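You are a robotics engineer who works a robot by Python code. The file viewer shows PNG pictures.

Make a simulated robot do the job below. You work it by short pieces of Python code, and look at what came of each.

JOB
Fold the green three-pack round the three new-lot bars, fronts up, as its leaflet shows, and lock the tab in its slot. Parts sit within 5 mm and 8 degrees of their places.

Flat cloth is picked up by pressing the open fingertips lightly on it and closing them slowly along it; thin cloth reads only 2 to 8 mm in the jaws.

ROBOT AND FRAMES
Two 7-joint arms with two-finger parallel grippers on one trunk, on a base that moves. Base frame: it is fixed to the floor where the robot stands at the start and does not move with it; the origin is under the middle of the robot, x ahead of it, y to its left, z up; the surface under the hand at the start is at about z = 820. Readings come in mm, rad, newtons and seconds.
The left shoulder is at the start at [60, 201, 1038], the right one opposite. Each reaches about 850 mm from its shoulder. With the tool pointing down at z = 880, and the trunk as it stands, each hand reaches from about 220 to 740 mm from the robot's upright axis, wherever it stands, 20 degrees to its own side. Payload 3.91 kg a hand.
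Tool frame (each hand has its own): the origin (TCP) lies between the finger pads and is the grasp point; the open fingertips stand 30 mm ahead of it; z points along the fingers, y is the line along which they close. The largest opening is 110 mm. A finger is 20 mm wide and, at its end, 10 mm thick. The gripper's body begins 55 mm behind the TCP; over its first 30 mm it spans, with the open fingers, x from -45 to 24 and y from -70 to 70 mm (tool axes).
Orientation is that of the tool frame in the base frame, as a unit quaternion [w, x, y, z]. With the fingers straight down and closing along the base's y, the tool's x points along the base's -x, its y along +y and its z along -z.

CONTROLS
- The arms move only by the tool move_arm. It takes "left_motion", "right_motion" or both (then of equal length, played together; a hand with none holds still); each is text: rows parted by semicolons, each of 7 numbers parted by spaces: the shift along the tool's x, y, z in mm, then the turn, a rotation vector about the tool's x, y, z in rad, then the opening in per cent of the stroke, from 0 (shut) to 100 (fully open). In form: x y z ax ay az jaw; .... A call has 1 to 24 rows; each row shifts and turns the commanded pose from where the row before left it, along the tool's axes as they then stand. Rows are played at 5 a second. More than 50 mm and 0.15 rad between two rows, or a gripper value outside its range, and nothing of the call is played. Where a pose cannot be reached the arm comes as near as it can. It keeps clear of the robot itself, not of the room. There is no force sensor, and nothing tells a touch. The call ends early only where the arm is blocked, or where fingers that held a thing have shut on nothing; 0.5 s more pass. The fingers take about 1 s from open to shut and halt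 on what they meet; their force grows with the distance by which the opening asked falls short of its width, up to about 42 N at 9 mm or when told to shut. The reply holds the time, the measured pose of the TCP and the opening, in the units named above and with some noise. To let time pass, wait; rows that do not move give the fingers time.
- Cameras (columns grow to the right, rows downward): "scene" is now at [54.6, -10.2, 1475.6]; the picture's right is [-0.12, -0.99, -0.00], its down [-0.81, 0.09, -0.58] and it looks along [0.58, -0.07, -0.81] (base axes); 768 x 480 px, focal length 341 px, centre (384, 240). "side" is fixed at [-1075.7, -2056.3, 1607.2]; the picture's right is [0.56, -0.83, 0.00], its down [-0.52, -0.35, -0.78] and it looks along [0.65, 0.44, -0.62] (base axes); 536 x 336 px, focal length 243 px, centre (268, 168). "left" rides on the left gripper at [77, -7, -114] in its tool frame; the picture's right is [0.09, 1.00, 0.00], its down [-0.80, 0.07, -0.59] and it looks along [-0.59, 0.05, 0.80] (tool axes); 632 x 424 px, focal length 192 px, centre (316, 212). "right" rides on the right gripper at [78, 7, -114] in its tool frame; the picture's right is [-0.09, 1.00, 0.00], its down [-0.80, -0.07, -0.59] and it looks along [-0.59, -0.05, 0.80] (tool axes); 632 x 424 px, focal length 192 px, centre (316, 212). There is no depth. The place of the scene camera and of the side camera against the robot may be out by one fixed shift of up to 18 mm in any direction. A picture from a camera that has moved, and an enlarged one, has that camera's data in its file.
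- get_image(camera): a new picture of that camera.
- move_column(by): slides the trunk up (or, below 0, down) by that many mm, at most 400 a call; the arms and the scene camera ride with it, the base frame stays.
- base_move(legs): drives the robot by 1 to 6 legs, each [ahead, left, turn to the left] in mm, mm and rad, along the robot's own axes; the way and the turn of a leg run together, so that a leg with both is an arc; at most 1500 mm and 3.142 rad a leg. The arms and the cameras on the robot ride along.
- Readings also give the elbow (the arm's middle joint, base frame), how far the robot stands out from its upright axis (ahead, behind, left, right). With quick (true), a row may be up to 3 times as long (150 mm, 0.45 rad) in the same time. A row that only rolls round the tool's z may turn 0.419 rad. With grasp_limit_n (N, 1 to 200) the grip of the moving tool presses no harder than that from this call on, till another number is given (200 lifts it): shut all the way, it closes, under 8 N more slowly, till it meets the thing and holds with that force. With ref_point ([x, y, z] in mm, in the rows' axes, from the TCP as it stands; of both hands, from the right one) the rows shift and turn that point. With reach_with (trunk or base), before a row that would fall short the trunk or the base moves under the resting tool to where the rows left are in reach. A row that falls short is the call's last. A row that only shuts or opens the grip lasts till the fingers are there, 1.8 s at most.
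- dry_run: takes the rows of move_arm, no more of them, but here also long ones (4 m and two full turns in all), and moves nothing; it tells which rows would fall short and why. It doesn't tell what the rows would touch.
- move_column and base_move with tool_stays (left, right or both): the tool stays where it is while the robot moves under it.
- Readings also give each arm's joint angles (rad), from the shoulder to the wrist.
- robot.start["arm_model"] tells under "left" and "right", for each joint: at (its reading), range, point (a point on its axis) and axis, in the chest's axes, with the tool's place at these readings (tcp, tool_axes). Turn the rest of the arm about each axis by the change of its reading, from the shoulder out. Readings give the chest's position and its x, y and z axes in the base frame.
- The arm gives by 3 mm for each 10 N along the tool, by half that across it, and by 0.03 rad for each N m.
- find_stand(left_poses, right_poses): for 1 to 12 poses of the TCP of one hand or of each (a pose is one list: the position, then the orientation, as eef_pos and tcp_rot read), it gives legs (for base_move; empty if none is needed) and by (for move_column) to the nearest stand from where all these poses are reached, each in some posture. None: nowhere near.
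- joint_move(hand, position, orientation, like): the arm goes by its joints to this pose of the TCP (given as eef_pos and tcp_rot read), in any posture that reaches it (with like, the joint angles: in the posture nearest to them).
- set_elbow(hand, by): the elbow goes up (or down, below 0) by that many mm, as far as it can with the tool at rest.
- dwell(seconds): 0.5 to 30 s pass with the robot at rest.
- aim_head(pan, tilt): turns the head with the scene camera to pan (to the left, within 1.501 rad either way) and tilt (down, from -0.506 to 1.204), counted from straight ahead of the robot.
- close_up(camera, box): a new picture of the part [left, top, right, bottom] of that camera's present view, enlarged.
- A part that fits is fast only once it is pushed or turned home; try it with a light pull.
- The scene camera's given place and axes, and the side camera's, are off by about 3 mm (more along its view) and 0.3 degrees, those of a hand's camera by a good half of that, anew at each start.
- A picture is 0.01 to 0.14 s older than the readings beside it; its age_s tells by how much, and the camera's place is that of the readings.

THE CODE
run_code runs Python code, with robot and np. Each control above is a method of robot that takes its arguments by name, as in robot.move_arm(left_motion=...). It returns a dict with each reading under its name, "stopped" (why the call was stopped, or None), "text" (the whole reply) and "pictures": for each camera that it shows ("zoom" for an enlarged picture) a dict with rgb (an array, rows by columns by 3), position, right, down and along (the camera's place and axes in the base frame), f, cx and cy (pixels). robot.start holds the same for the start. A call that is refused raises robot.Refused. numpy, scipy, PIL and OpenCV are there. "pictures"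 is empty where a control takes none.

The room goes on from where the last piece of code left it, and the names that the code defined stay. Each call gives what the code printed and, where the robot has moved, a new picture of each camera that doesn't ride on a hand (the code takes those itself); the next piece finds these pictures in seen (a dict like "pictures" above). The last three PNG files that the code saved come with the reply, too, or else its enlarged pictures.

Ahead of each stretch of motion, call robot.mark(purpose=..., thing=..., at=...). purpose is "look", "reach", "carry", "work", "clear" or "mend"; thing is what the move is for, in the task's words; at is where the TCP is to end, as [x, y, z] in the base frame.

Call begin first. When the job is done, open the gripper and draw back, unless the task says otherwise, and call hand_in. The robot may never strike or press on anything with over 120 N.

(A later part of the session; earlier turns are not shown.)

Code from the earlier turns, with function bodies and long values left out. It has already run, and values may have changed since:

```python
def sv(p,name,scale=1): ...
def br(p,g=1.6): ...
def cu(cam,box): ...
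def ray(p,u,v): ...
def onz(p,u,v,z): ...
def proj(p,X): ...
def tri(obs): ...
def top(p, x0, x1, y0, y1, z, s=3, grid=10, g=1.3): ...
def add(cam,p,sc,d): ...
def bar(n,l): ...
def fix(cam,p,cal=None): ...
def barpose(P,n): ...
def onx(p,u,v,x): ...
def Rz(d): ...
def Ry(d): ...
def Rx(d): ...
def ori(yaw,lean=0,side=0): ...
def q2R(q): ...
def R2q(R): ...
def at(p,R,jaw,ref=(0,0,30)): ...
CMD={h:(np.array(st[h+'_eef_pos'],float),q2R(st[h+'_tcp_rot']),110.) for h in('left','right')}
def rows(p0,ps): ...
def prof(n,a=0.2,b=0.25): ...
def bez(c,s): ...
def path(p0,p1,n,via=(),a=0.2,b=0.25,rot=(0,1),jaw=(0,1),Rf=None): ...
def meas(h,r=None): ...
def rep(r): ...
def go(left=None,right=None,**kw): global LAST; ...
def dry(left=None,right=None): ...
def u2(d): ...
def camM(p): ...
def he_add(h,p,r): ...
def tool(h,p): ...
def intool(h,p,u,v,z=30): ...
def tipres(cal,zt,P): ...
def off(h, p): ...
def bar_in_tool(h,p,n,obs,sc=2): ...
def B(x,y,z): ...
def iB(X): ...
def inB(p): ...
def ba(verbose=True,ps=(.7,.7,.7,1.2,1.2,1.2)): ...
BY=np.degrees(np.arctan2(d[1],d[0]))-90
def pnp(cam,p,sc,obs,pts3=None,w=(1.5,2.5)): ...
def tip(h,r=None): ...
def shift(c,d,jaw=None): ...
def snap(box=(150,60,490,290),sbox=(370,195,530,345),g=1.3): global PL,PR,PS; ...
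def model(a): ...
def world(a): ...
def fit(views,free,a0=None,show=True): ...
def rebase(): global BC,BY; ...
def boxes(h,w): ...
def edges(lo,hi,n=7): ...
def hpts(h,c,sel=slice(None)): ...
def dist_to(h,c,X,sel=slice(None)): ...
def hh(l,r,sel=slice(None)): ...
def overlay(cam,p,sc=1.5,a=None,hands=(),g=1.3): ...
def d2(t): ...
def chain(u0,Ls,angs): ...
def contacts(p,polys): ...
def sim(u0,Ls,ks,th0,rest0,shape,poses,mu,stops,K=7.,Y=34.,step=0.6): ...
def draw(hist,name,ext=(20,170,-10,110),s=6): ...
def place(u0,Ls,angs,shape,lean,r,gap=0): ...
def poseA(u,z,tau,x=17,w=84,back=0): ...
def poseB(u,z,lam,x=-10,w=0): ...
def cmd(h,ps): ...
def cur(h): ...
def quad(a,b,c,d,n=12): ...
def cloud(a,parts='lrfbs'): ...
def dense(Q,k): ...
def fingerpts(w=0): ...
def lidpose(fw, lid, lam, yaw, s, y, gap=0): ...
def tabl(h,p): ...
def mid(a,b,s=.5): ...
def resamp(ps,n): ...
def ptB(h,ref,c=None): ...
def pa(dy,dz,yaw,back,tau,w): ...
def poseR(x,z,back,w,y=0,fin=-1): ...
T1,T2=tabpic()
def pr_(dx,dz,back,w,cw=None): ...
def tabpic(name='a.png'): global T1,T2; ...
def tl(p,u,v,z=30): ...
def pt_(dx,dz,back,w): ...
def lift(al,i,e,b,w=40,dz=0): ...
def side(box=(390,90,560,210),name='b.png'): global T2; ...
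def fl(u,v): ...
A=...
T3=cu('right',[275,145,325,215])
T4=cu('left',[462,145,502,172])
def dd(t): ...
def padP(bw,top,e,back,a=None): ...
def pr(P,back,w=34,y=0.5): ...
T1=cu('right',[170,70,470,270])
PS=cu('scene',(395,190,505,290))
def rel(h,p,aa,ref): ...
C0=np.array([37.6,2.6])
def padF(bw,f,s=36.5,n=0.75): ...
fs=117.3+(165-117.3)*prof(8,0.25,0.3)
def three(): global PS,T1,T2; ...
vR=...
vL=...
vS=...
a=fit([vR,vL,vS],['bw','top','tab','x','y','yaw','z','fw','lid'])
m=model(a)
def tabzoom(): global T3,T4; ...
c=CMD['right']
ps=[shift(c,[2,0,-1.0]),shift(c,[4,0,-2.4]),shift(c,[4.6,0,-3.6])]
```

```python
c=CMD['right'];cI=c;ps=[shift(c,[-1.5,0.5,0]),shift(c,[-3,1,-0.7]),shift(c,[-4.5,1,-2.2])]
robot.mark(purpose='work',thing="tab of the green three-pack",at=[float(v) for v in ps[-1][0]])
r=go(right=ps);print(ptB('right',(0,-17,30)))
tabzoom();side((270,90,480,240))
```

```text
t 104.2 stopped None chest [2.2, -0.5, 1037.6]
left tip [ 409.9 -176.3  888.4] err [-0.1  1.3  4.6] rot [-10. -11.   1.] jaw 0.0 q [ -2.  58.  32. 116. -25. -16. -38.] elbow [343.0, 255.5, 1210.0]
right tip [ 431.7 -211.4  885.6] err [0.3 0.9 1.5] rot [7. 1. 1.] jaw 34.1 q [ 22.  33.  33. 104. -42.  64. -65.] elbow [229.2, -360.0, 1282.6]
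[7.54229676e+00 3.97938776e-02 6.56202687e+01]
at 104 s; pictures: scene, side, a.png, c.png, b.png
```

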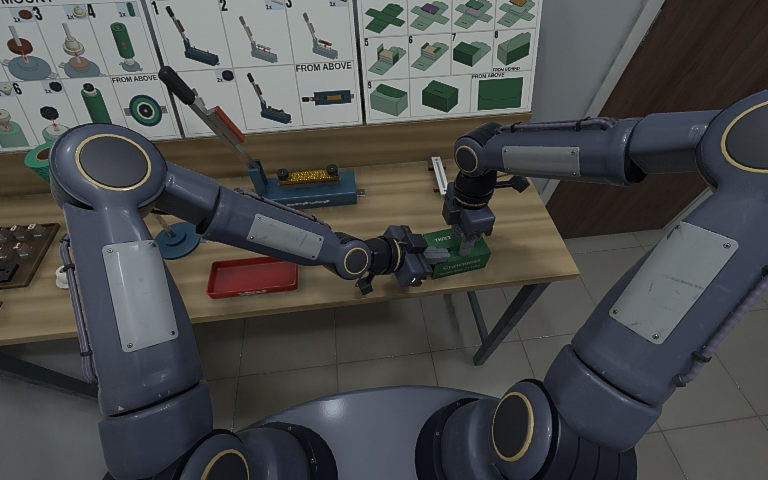

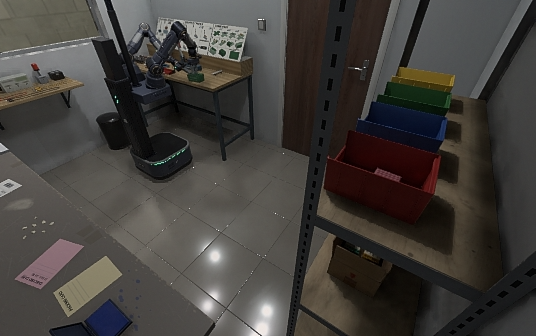

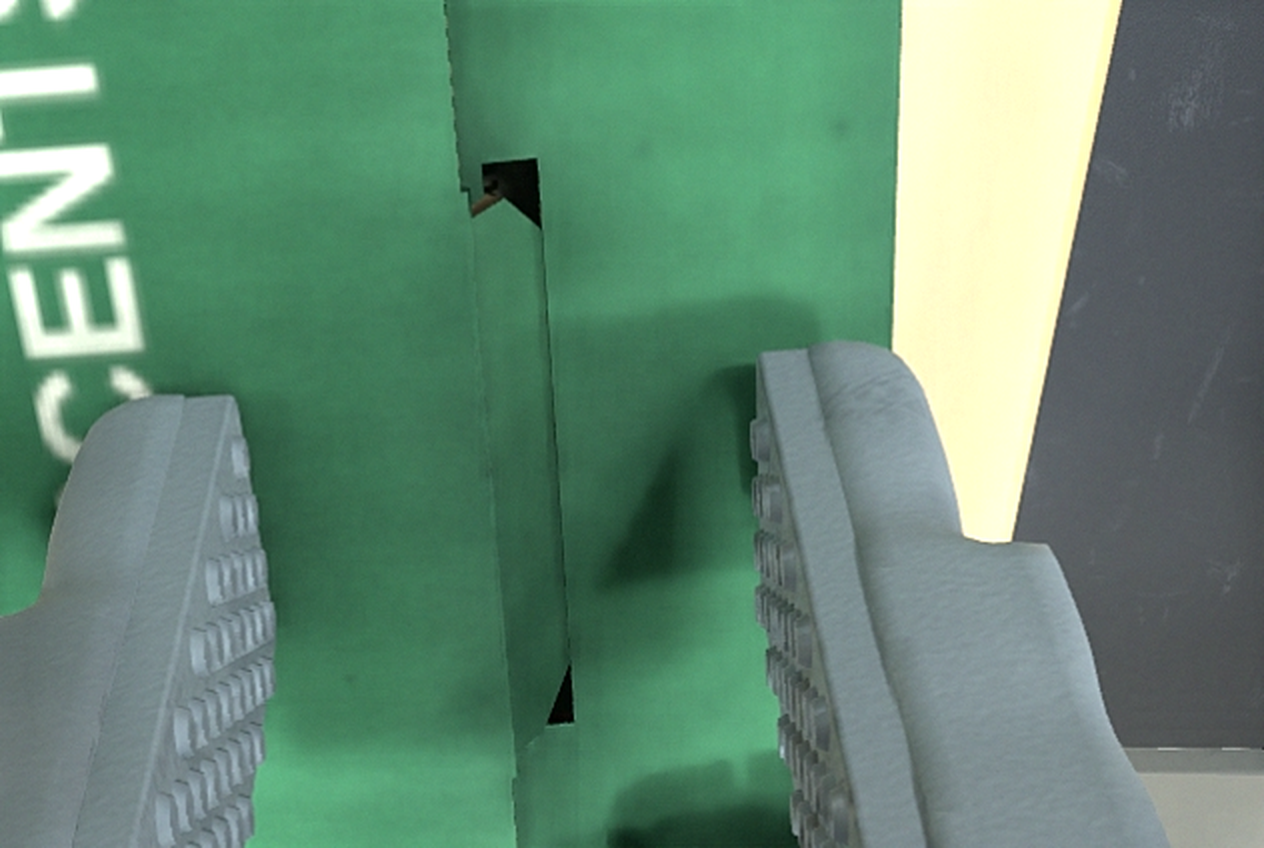

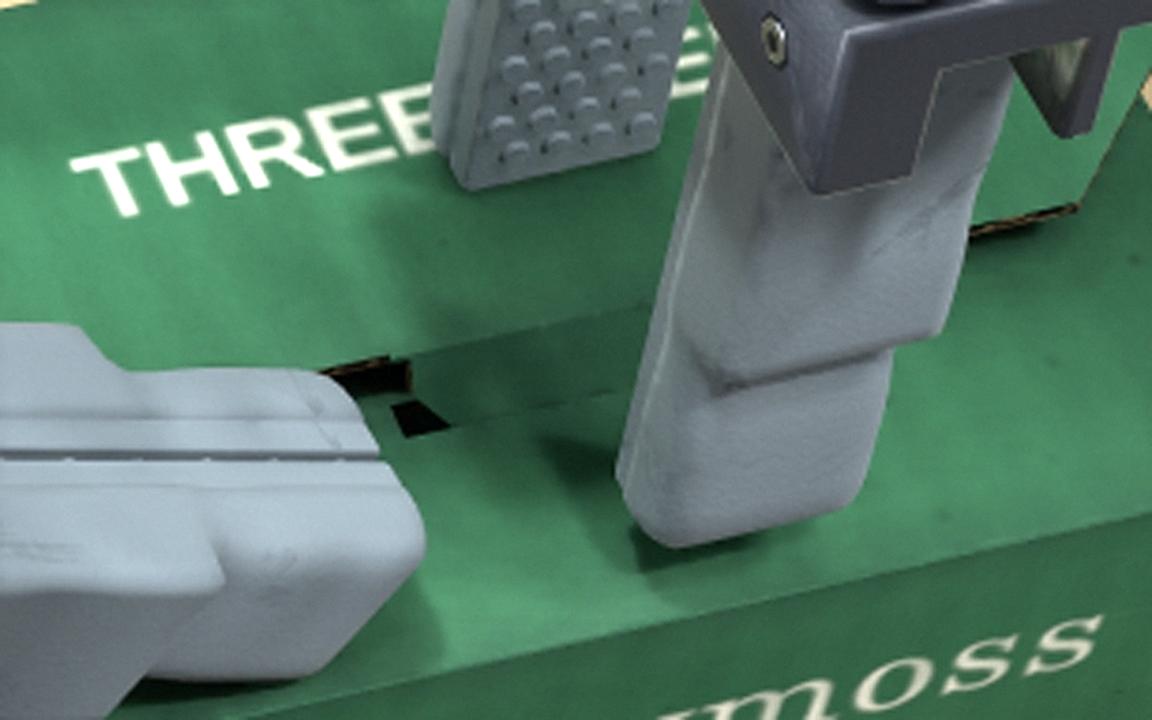

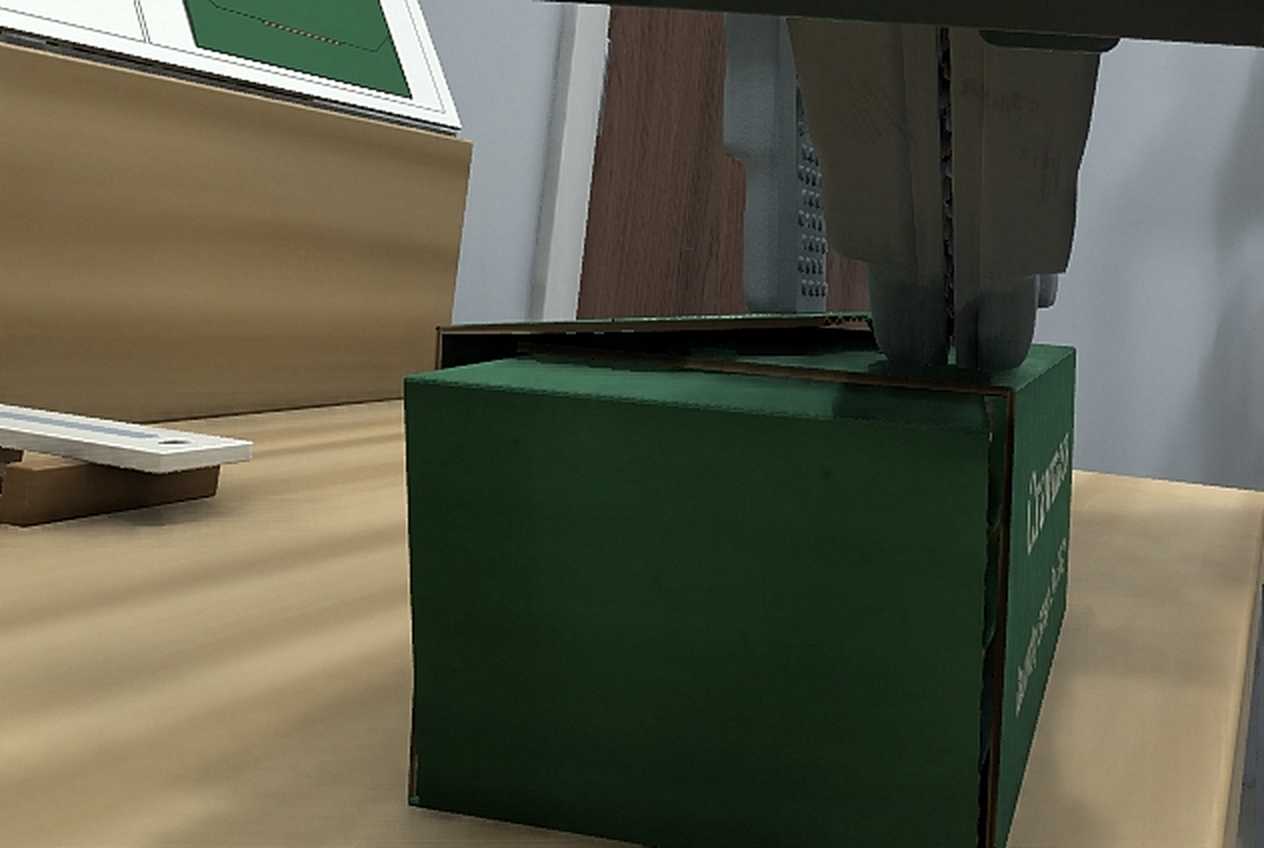

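```python
c=CMD['right'];ps=[shift(c,[-1.5,0,-1.0]),shift(c,[-3.2,0,-2.4]),shift(c,[-4.2,0,-4.0]),shift(c,[-4.5,0,-5.8])]
robot.mark(purpose='work',thing="tab of the green three-pack",at=[float(v) for v in ps[-1][0]])
r=go(right=ps);print(ptB('right',(0,-17,30)))
tabzoom();side((270,90,480,240))
```

```text
t 105.2 stopped None chest [1.8, -0.4, 1037.7]
left tip [ 409.8 -176.2  888.4] err [-0.3  1.3  4.6] rot [ -8. -10.   5.] jaw 0.0 q [ -2.  58.  32. 116. -26. -16. -38.] elbow [348.9, 252.2, 1209.6]
right tip [ 426.6 -211.8  881.7] err [-0.6  1.2  3.4] rot [ 4. -5.  1.] jaw 33.3 q [ 22.  33.  33. 106. -42.  62. -64.] elbow [228.9, -362.8, 1284.1]
[ 2.42697741  0.4357192  61.79783302]
at 105 s; pictures: scene, side, a.png, c.png, b.png
```

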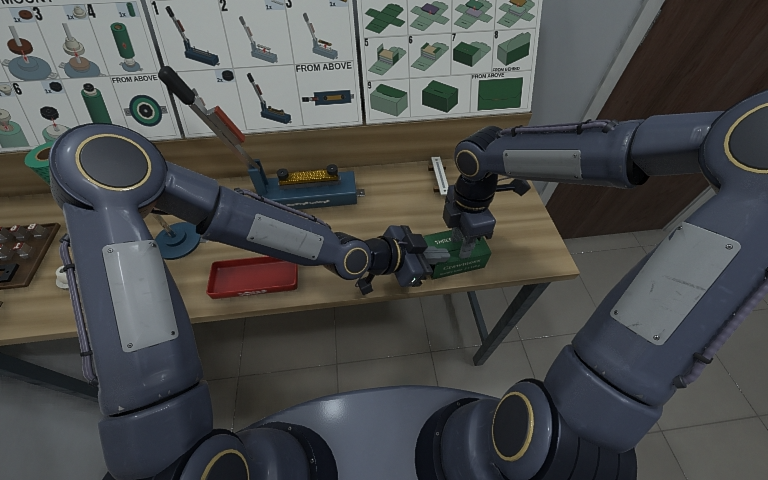

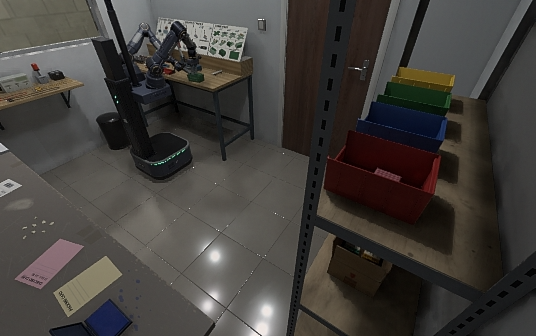

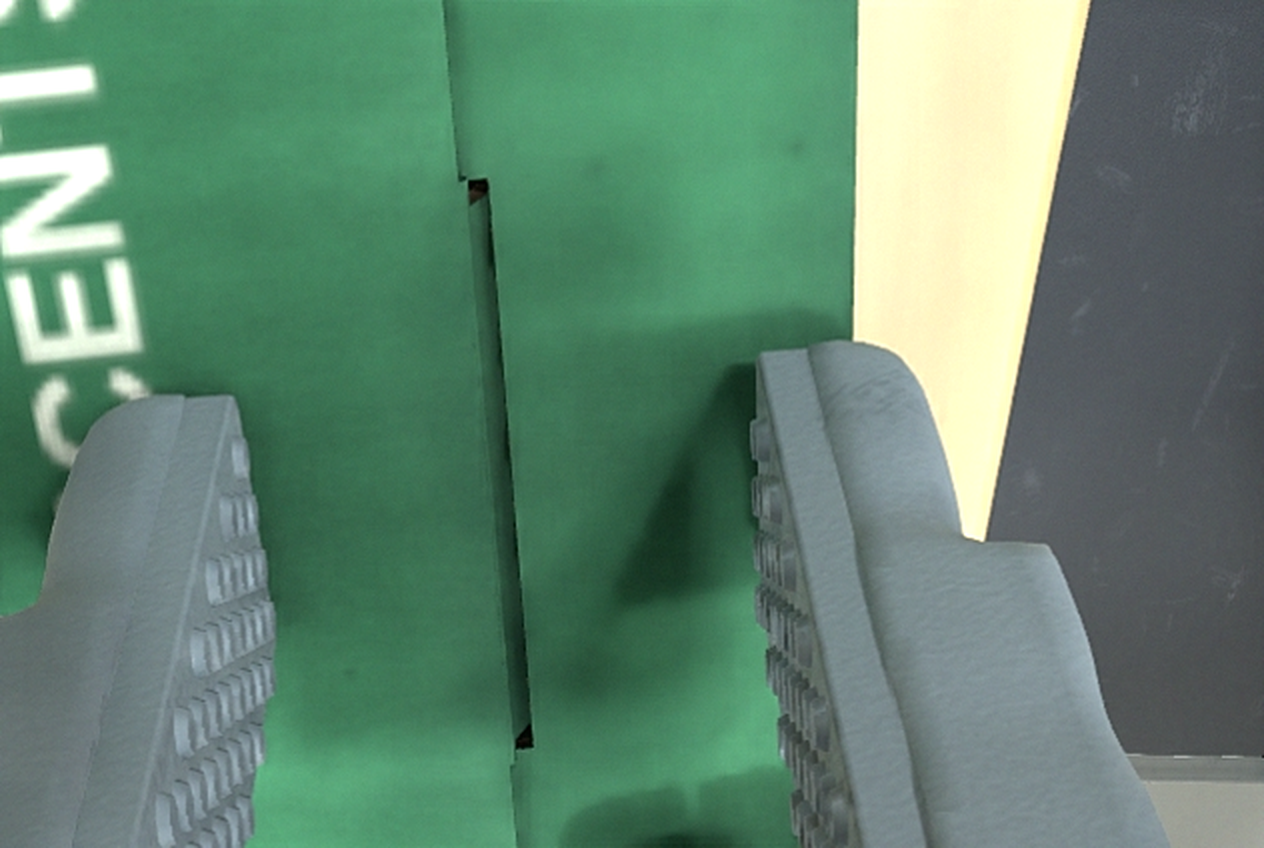

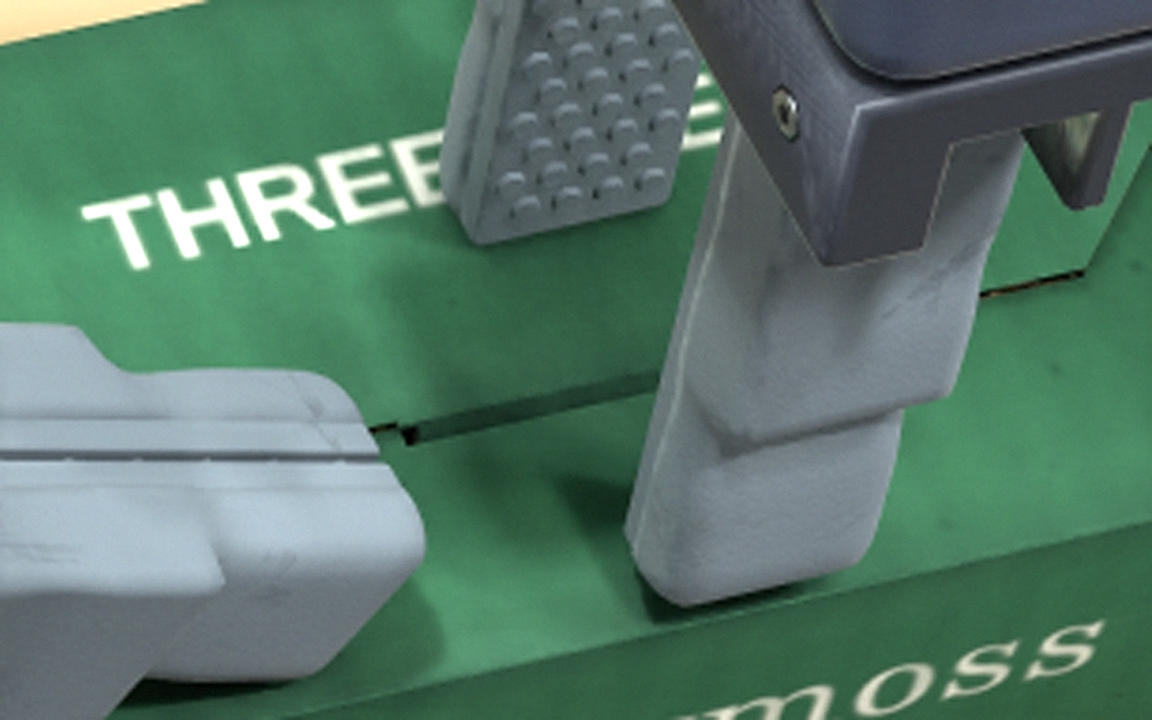

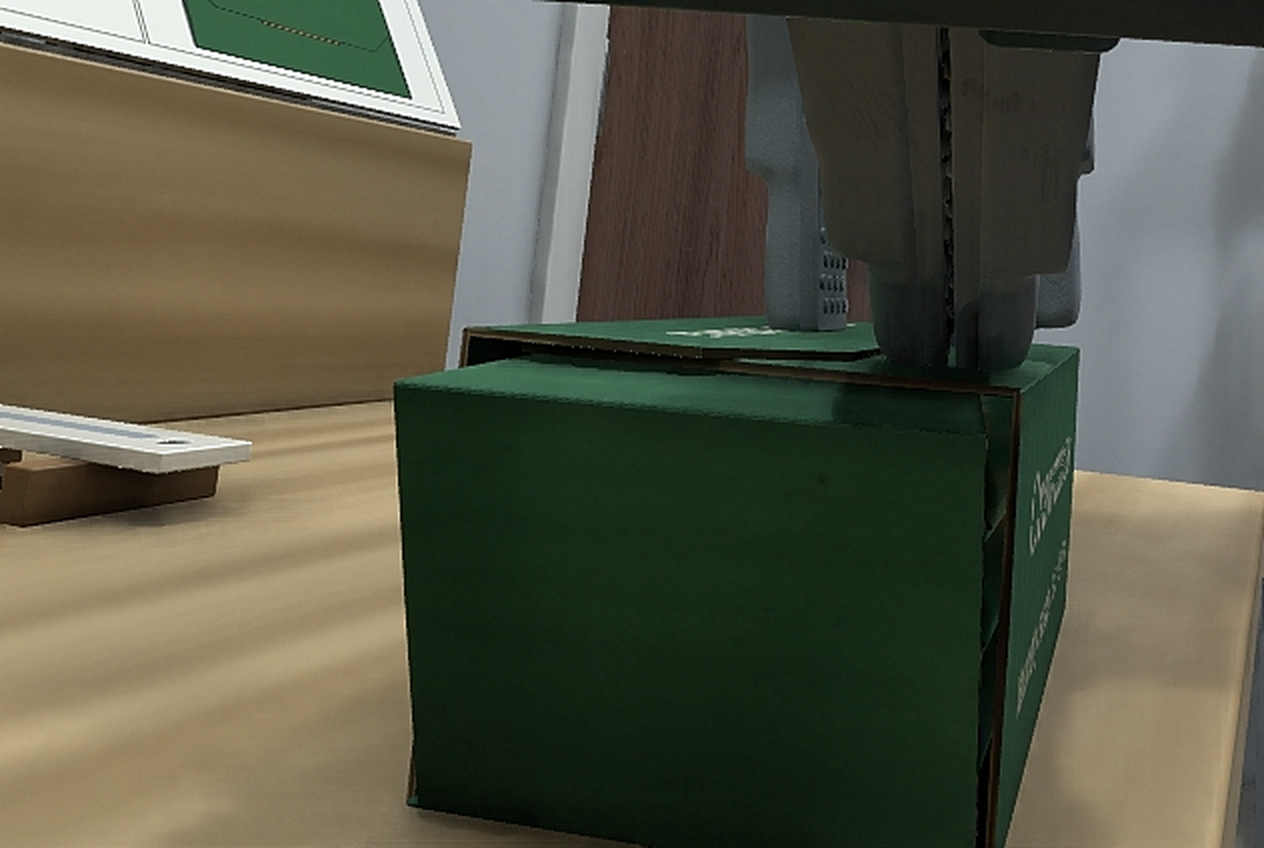

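```python
Z0=cu('right',[295,148,335,175]);L0=T2
c=CMD['right'];cHome=c;ps=[shift(c,[0,0,1.5]),shift(c,[0,0,3.8]),shift(c,[0,0,5.5])]
robot.mark(purpose='work',thing="tab of the green three-pack (check that it holds)",at=[float(v) for v in ps[-1][0]])
r=go(right=ps);print(ptB('right',(0,-17,30)))
tabzoom();side((270,90,480,240))
```

```text
t 106.3 stopped None chest [2.2, -0.5, 1037.5]
left tip [ 410.2 -176.2  888.4] err [0.1 1.3 4.6] rot [ -8. -10.   5.] jaw 0.0 q [ -2.  58.  32. 116. -25. -16. -38.] elbow [343.6, 254.8, 1211.4]
right tip [ 424.9 -211.9  884. ] err [-2.   1.   0.2] rot [5. 2. 1.] jaw 33.6 q [ 22.  32.  33. 106. -42.  63. -65.] elbow [229.8, -365.6, 1282.7]
[ 0.79532097  0.50682304 63.99837066]
at 106 s; pictures: scene, side, a.png, c.png, b.png
```

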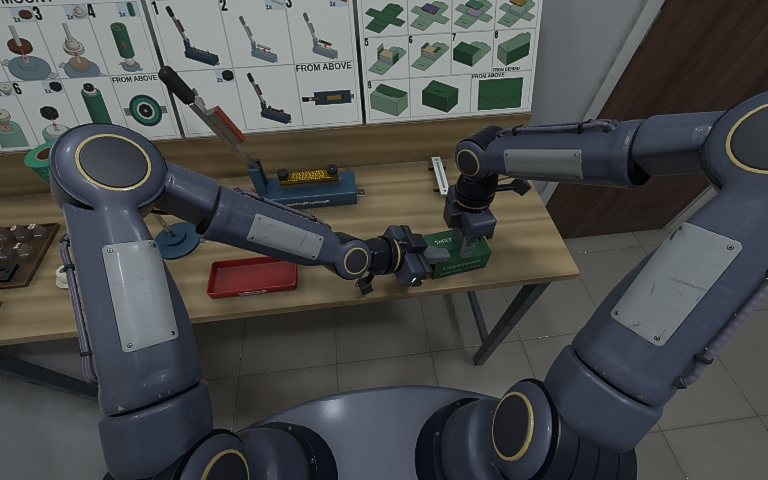

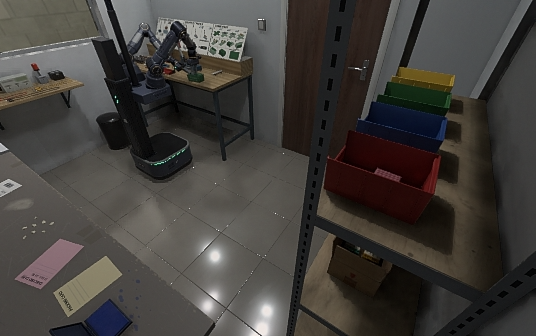

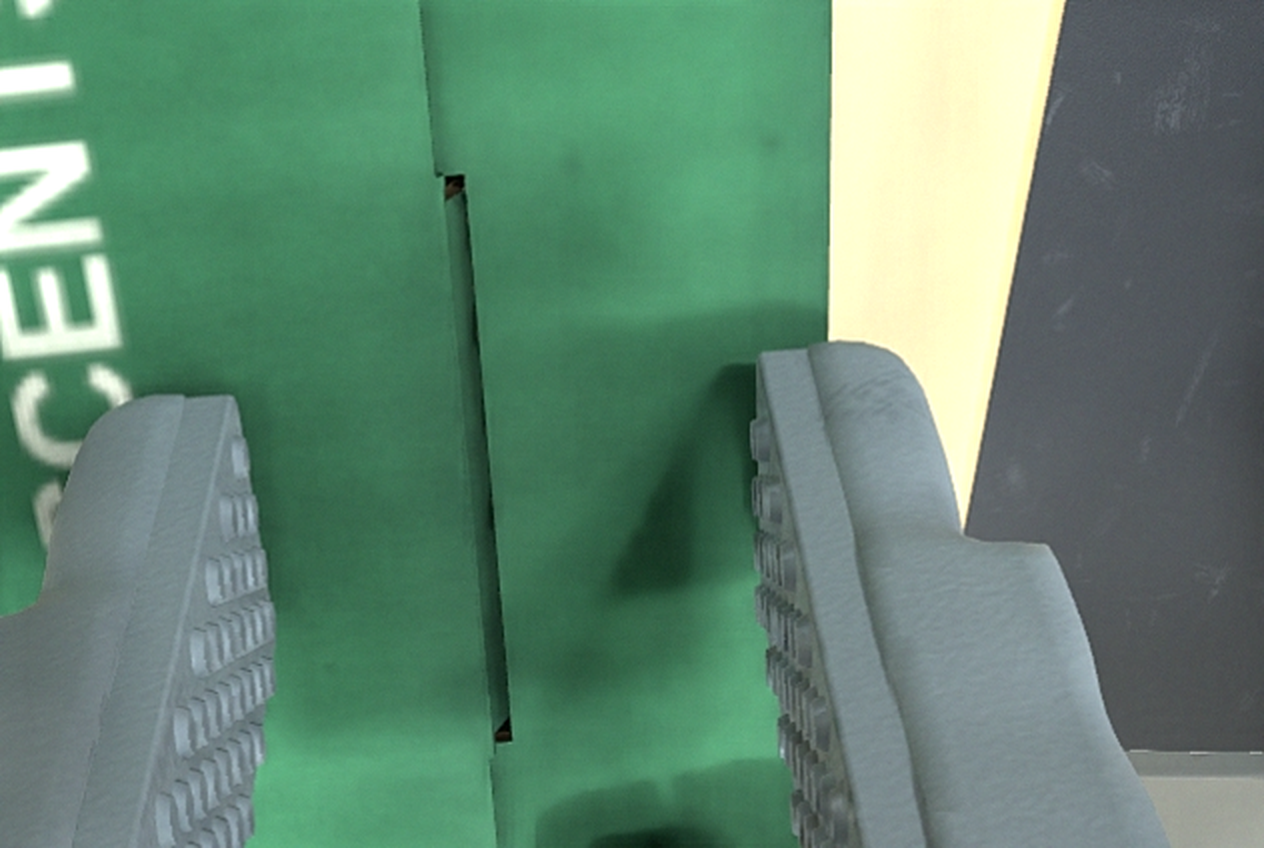

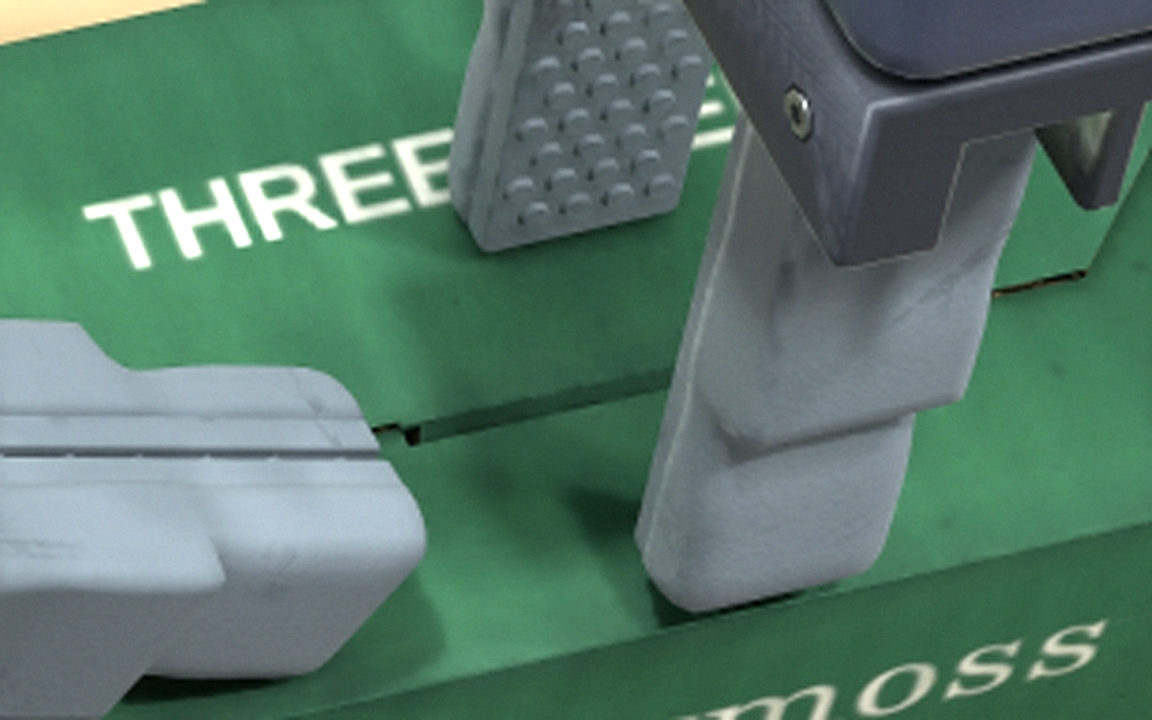

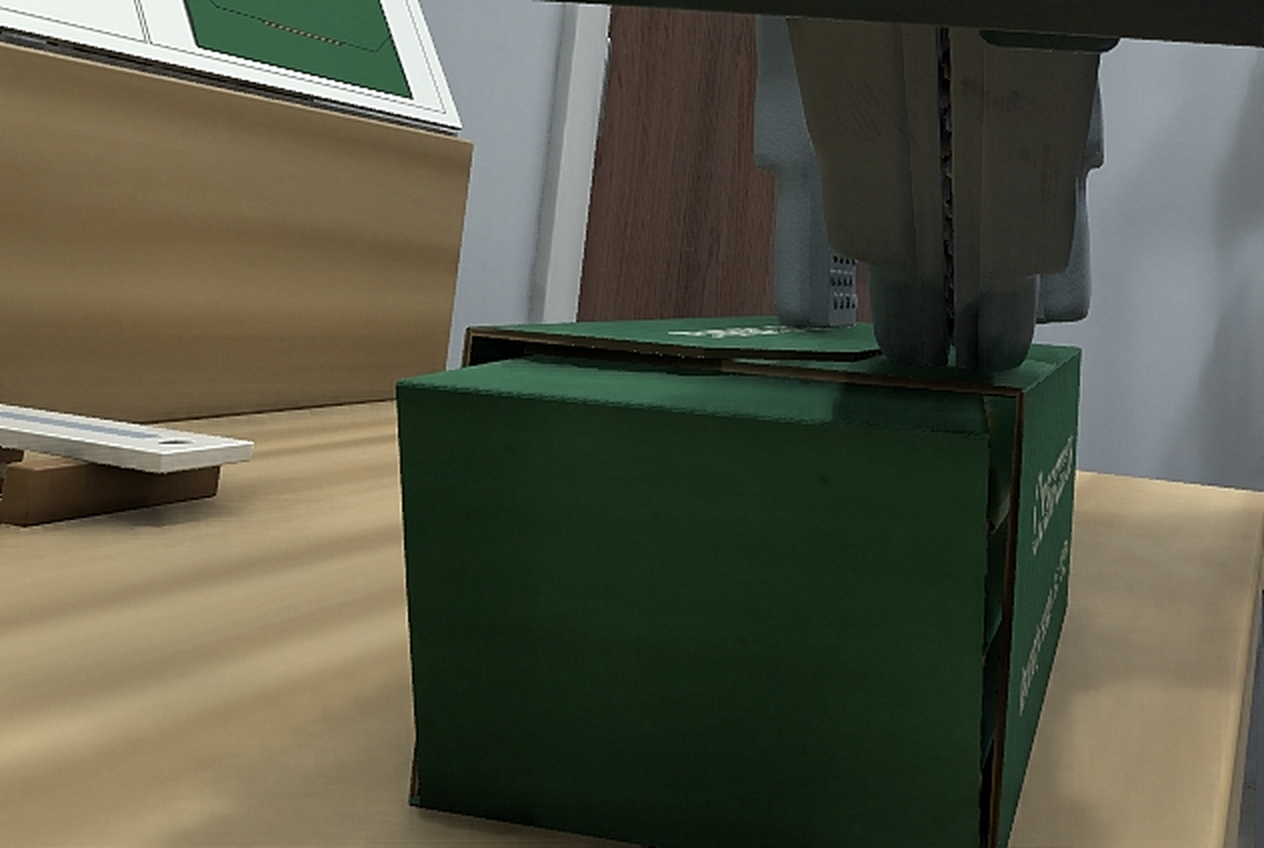

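```python
A.update(a);A.update(bw=90.5,top=91,tab=85,fw=90.3,lid=90.3,lw=75,lf=99)
vL=('left',T2,2,{k:fl(*v) for k,v in dict(bw1L=(468,331),bw0L=(413,800),fw1L=(1021,393),fw1R=(1080,349),wallL_B=(398,384),wallL_F=(988,436),topL0=(702,355)).items()})
a=fit([vL],['bw','top','x','y','yaw','z','fw','lw']);A['lw']=a['lw']
REF=(-10,0,30);c=CMD['left'];print('cmd',ptB('left',REF,c),'meas',ptB('left',REF))
EL=np.array([0.2,1.3,0.7])
def pl(P,jaw=0): return at(B(*(np.array(P,float)-EL)),c[1],jaw,REF)
s0=ptB('left',REF,c)+EL
key=[s0+[0,0.3,5],s0+[0.5,4,11],s0+[4,18,13],s0+[10,36,7],(-7,83,68),(-5,85.5,56),(-5,81,51.5),(-5,75.5,51.3),(-5,70.5,52.2),(-5,66,52.7),(-5,63,52.8),(-5,61.8,52.8)]
ps=[pl(P) for P in key];X=cloud(A,'lfb')
def act(p): return (p[0]+Rz(BY)@EL,p[1],p[2])
for p in ps: print(ptB('left',REF,act(p)).round(1),round(dist_to('left',act(p),X),1),round(iB(hpts('left',act(p)))[:,2].min(),1),round(hh(act(p),meas('right')),1))
dry(left=ps)
```

```text
rms 0.82 bw=89.2(0.4) top=90.8(0.8) x=-3.4(1.0) y=-1.6(1.1) yaw=-0.7(0.3) z=2.2(0.9) fw=90.5(0.5) lw=73.6(0.5)
cmd [-25.3554442   31.86594295  73.60752792] meas [-24.89725922  33.09913853  78.58185296]
[-25.2  33.5  79.3] 3.5 44.1 22.0
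[-24.7  37.2  85.3] 9.3 50.1 25.8
[-21.2  51.2  87.3] 11.4 52.1 39.8
[-15.2  69.2  81.3] 8.7 46.1 58.1
[-7. 83. 68.] 10.0 32.8 72.9
[-5.  85.5 56. ] 6.7 20.8 75.6
[-5.  81.  51.5] 3.3 16.3 71.8
[-5.  75.5 51.3] 0.0 16.1 66.5
[-5.  70.5 52.2] 0.0 17.0 61.4
[-5.  66.  52.7] 0.0 17.5 56.9
[-5.  63.  52.8] 0.0 17.6 54.0
[-5.  61.8 52.8] 0.0 17.6 52.8
left [20.856  0.   ]
every row is in reach
at 106 s; pictures: scene, side
```

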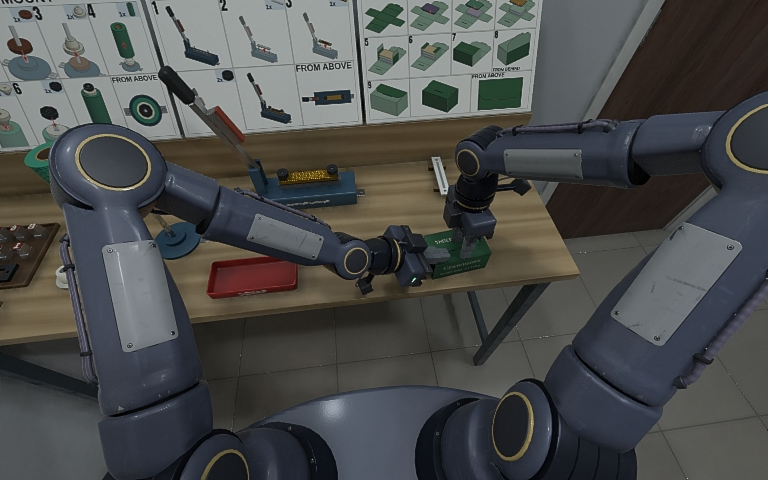

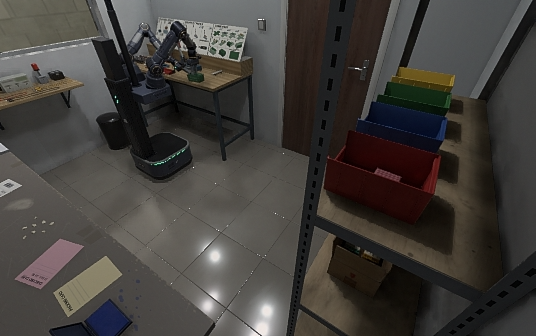

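```python
key=[s0+[0,0.0,4.5],s0+[0.5,3,11],s0+[4,18,13],s0+[10,37,7],(-7,84,68),(-4.5,86.5,56),(-4,84,51)]
ps=[pl(P) for P in key]
robot.mark(purpose='reach',thing="left side wall of the green three-pack",at=[float(v) for v in ps[-1][0]])
r=go(left=ps);print(ptB('left',REF))
T1=cu('right',[190,70,430,230]);sv(br(T1,1.5),'a.png',2)
side((210,110,410,245))
PS=cu('scene',(400,215,500,290));sv(br(PS,1.4),'c.png',1.5)
```

```text
t 108.0 stopped None chest [2.6, -0.4, 1037.6]
left tip [ 422.3 -120.6  861.2] err [-1.1  3.4  1. ] rot [ 0. -4.  3.] jaw 0.0 q [ 12.  60.  36. 117. -35. -12. -40.] elbow [345.6, 316.7, 1173.7]
right tip [ 425.2 -212.4  884.3] err [-1.7  0.5  0.5] rot [5. 2. 1.] jaw 33.6 q [ 22.  32.  33. 106. -42.  63. -65.] elbow [228.9, -359.5, 1282.7]
[-4.61833518 86.20617577 51.36788524]
at 108 s; pictures: scene, side, a.png, b.png, c.png
```

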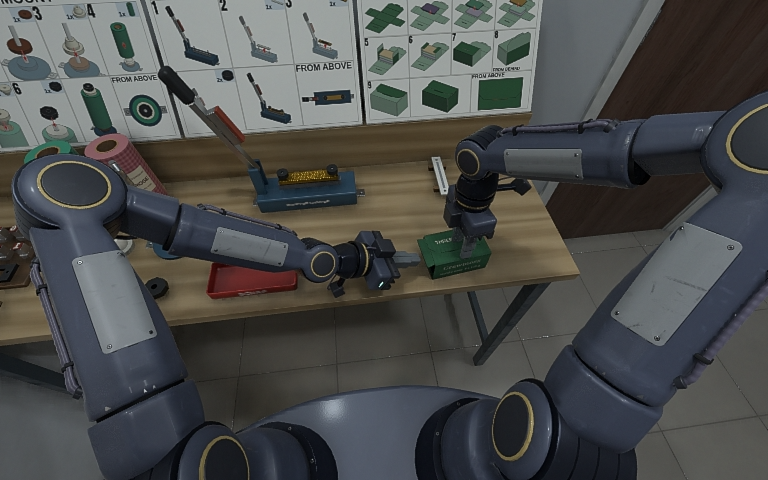

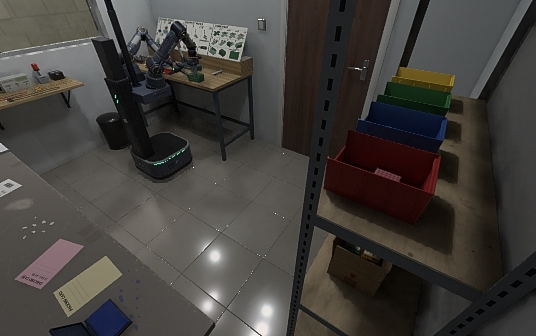

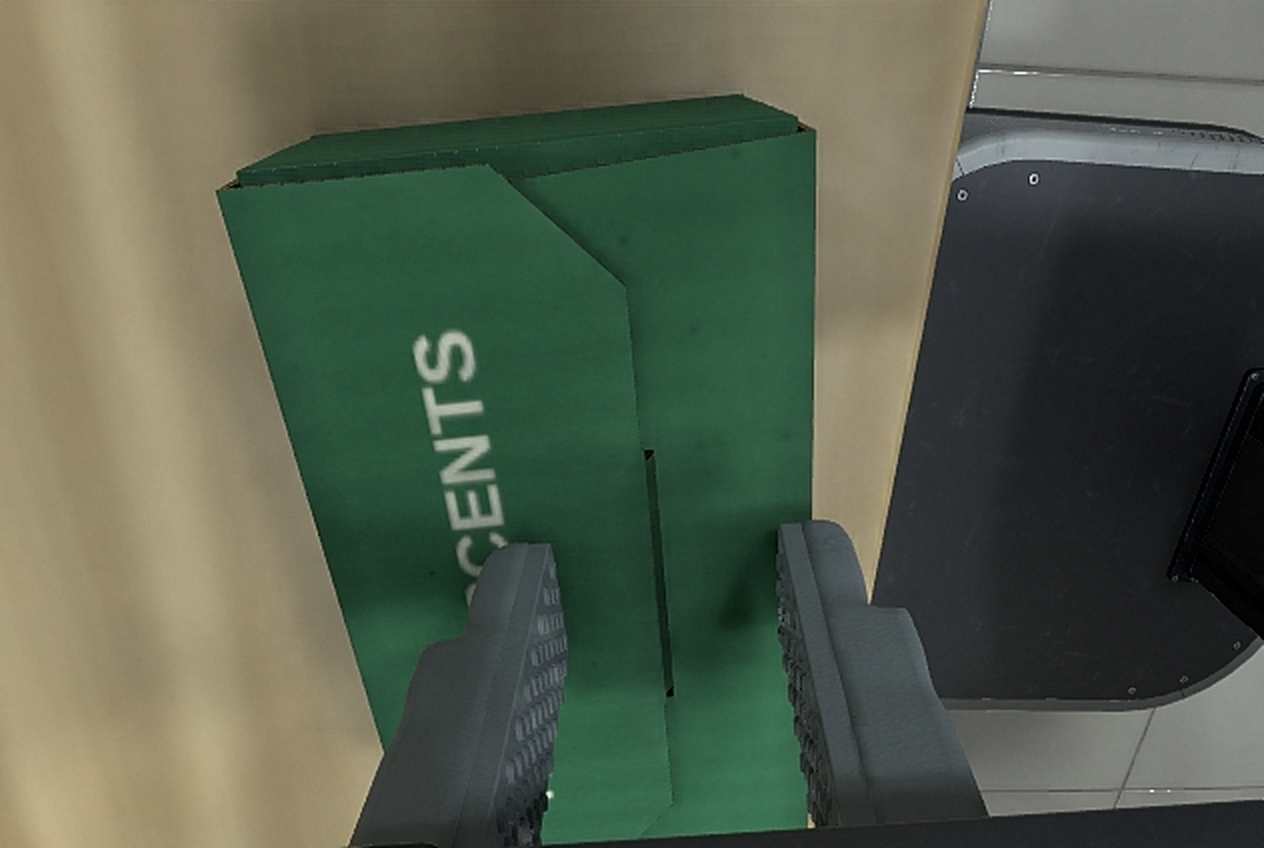

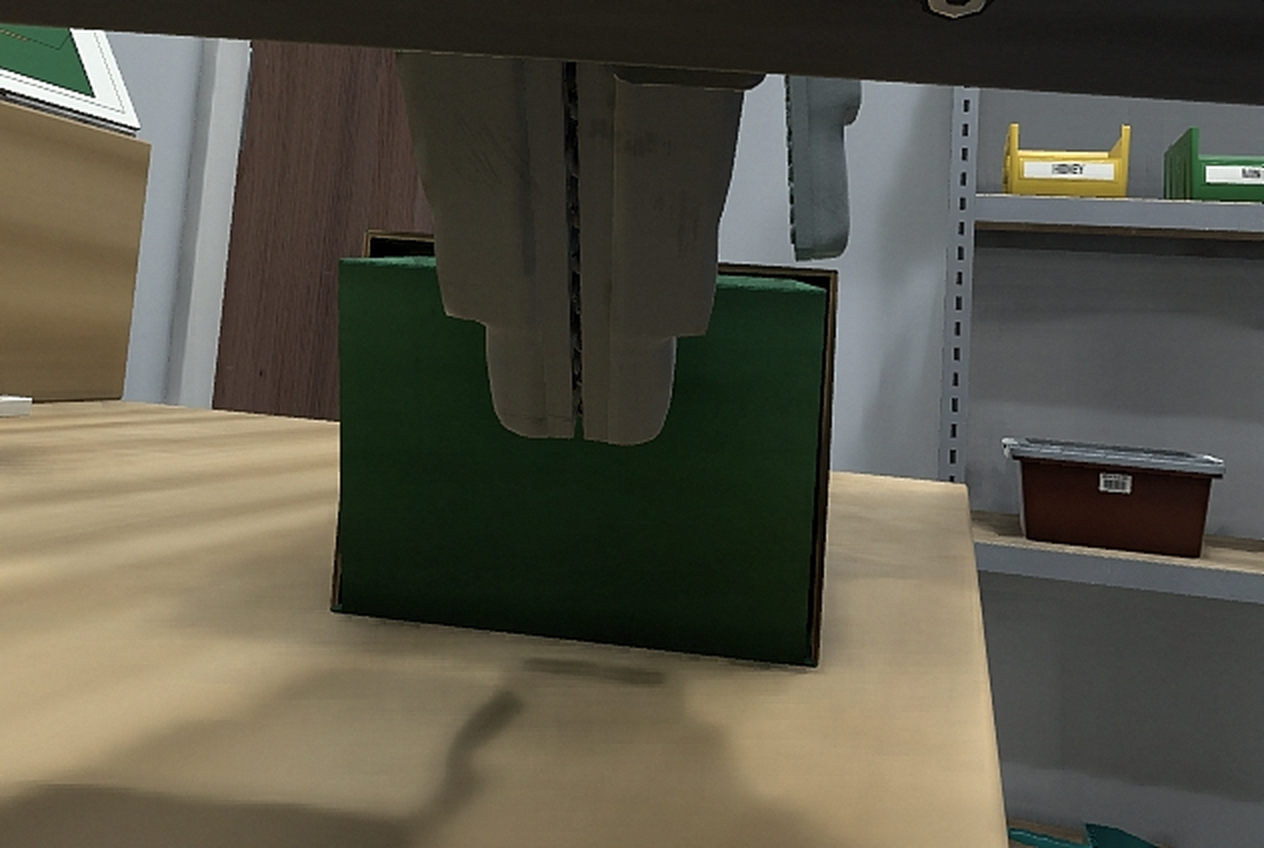

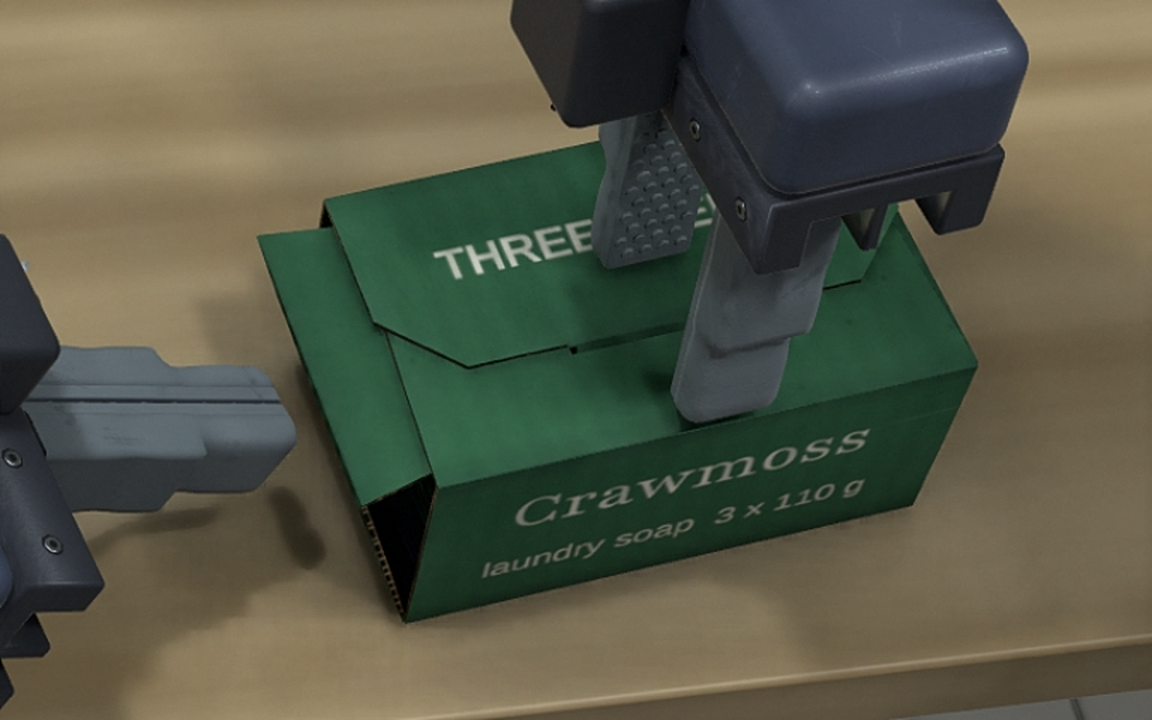

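```python
vR=('right',T1,2,dict(baseBR=(313,136),bw1R=(221,191),topR0=(490,165),topR1=(626,286),slotAR=(653,450),fw1R=(812,129),baseFR=(742,95),wallR_B=(238,174),wallR_F=(796,118)))
vL=('left',T2,2,{k:fl(*v) for k,v in dict(bw1L=(369,235),bw0L=(335,607),fw1L=(833,275),fw0L=(814,662),wallL_B=(340,261),wallL_F=(825,293)).items()})
vS=('scene',PS,1.5,dict(topL0=(373,323),topL1=(469,367),topR1=(861,281),bw1L=(326,201),fw1R=(976,368),fw0R=(912,505),fw0L=(405,622),fw1L=(437,488),wallL_B=(259,237),wallL_F=(364,505)))
a=fit([vR,vL,vS],['bw','top','x','y','yaw','z','fw','lid','lw','rw'])
aL=fit([vL],['x','y','yaw','z','lw'],a)
print(rel('left',T2,aL,REF))
```

```text
rms 0.95 bw=89.7(0.2) top=89.2(0.8) x=-1.8(0.6) y=0.2(0.8) yaw=-0.6(0.1) z=1.0(0.8) fw=90.2(0.2) lid=86.7(2.8) lw=74.6(0.3) rw=89.1(0.2)
rms 0.67 x=-3.6(1.3) y=-1.8(1.1) yaw=-1.7(0.9) z=2.6(0.9) lw=74.2(0.9)
[-3.69315619 86.3363434  49.7651865 ]
at 108 s; pictures: none, as the robot has not moved
```

```python
c=CMD['left'];ps=[shift(c,[0,-25*s,1.5*np.clip((25*s-9)/12,0,1)]) for s in prof(8,0.15,0.5)]
robot.mark(purpose='work',thing="left side wall of the green three-pack",at=[float(v) for v in ps[-1][0]])
r=go(left=ps);print(ptB('left',REF))
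T1=cu('right',[190,70,430,230]);sv(br(T1,1.5),'a.png',2)
side((210,110,410,245))
PS=cu('scene',(400,215,500,290));sv(br(PS,1.4),'c.png',1.5)
```

```text
t 109.8 stopped None chest [2.6, -0.4, 1037.6]
left tip [ 426.2 -147.9  862.6] err [-0.8  0.8  1. ] rot [ 3. -2.  2.] jaw 0.0 q [  6.  61.  34. 115. -32. -13. -40.] elbow [355.0, 288.4, 1181.3]
right tip [ 425.2 -212.4  884.2] err [-1.7  0.5  0.4] rot [5. 2. 1.] jaw 33.6 q [ 22.  32.  33. 106. -42.  63. -65.] elbow [228.9, -359.5, 1282.7]
[-4.77957119 58.62887379 52.78190655]
at 110 s; pictures: scene, side, a.png, b.png, c.png
```

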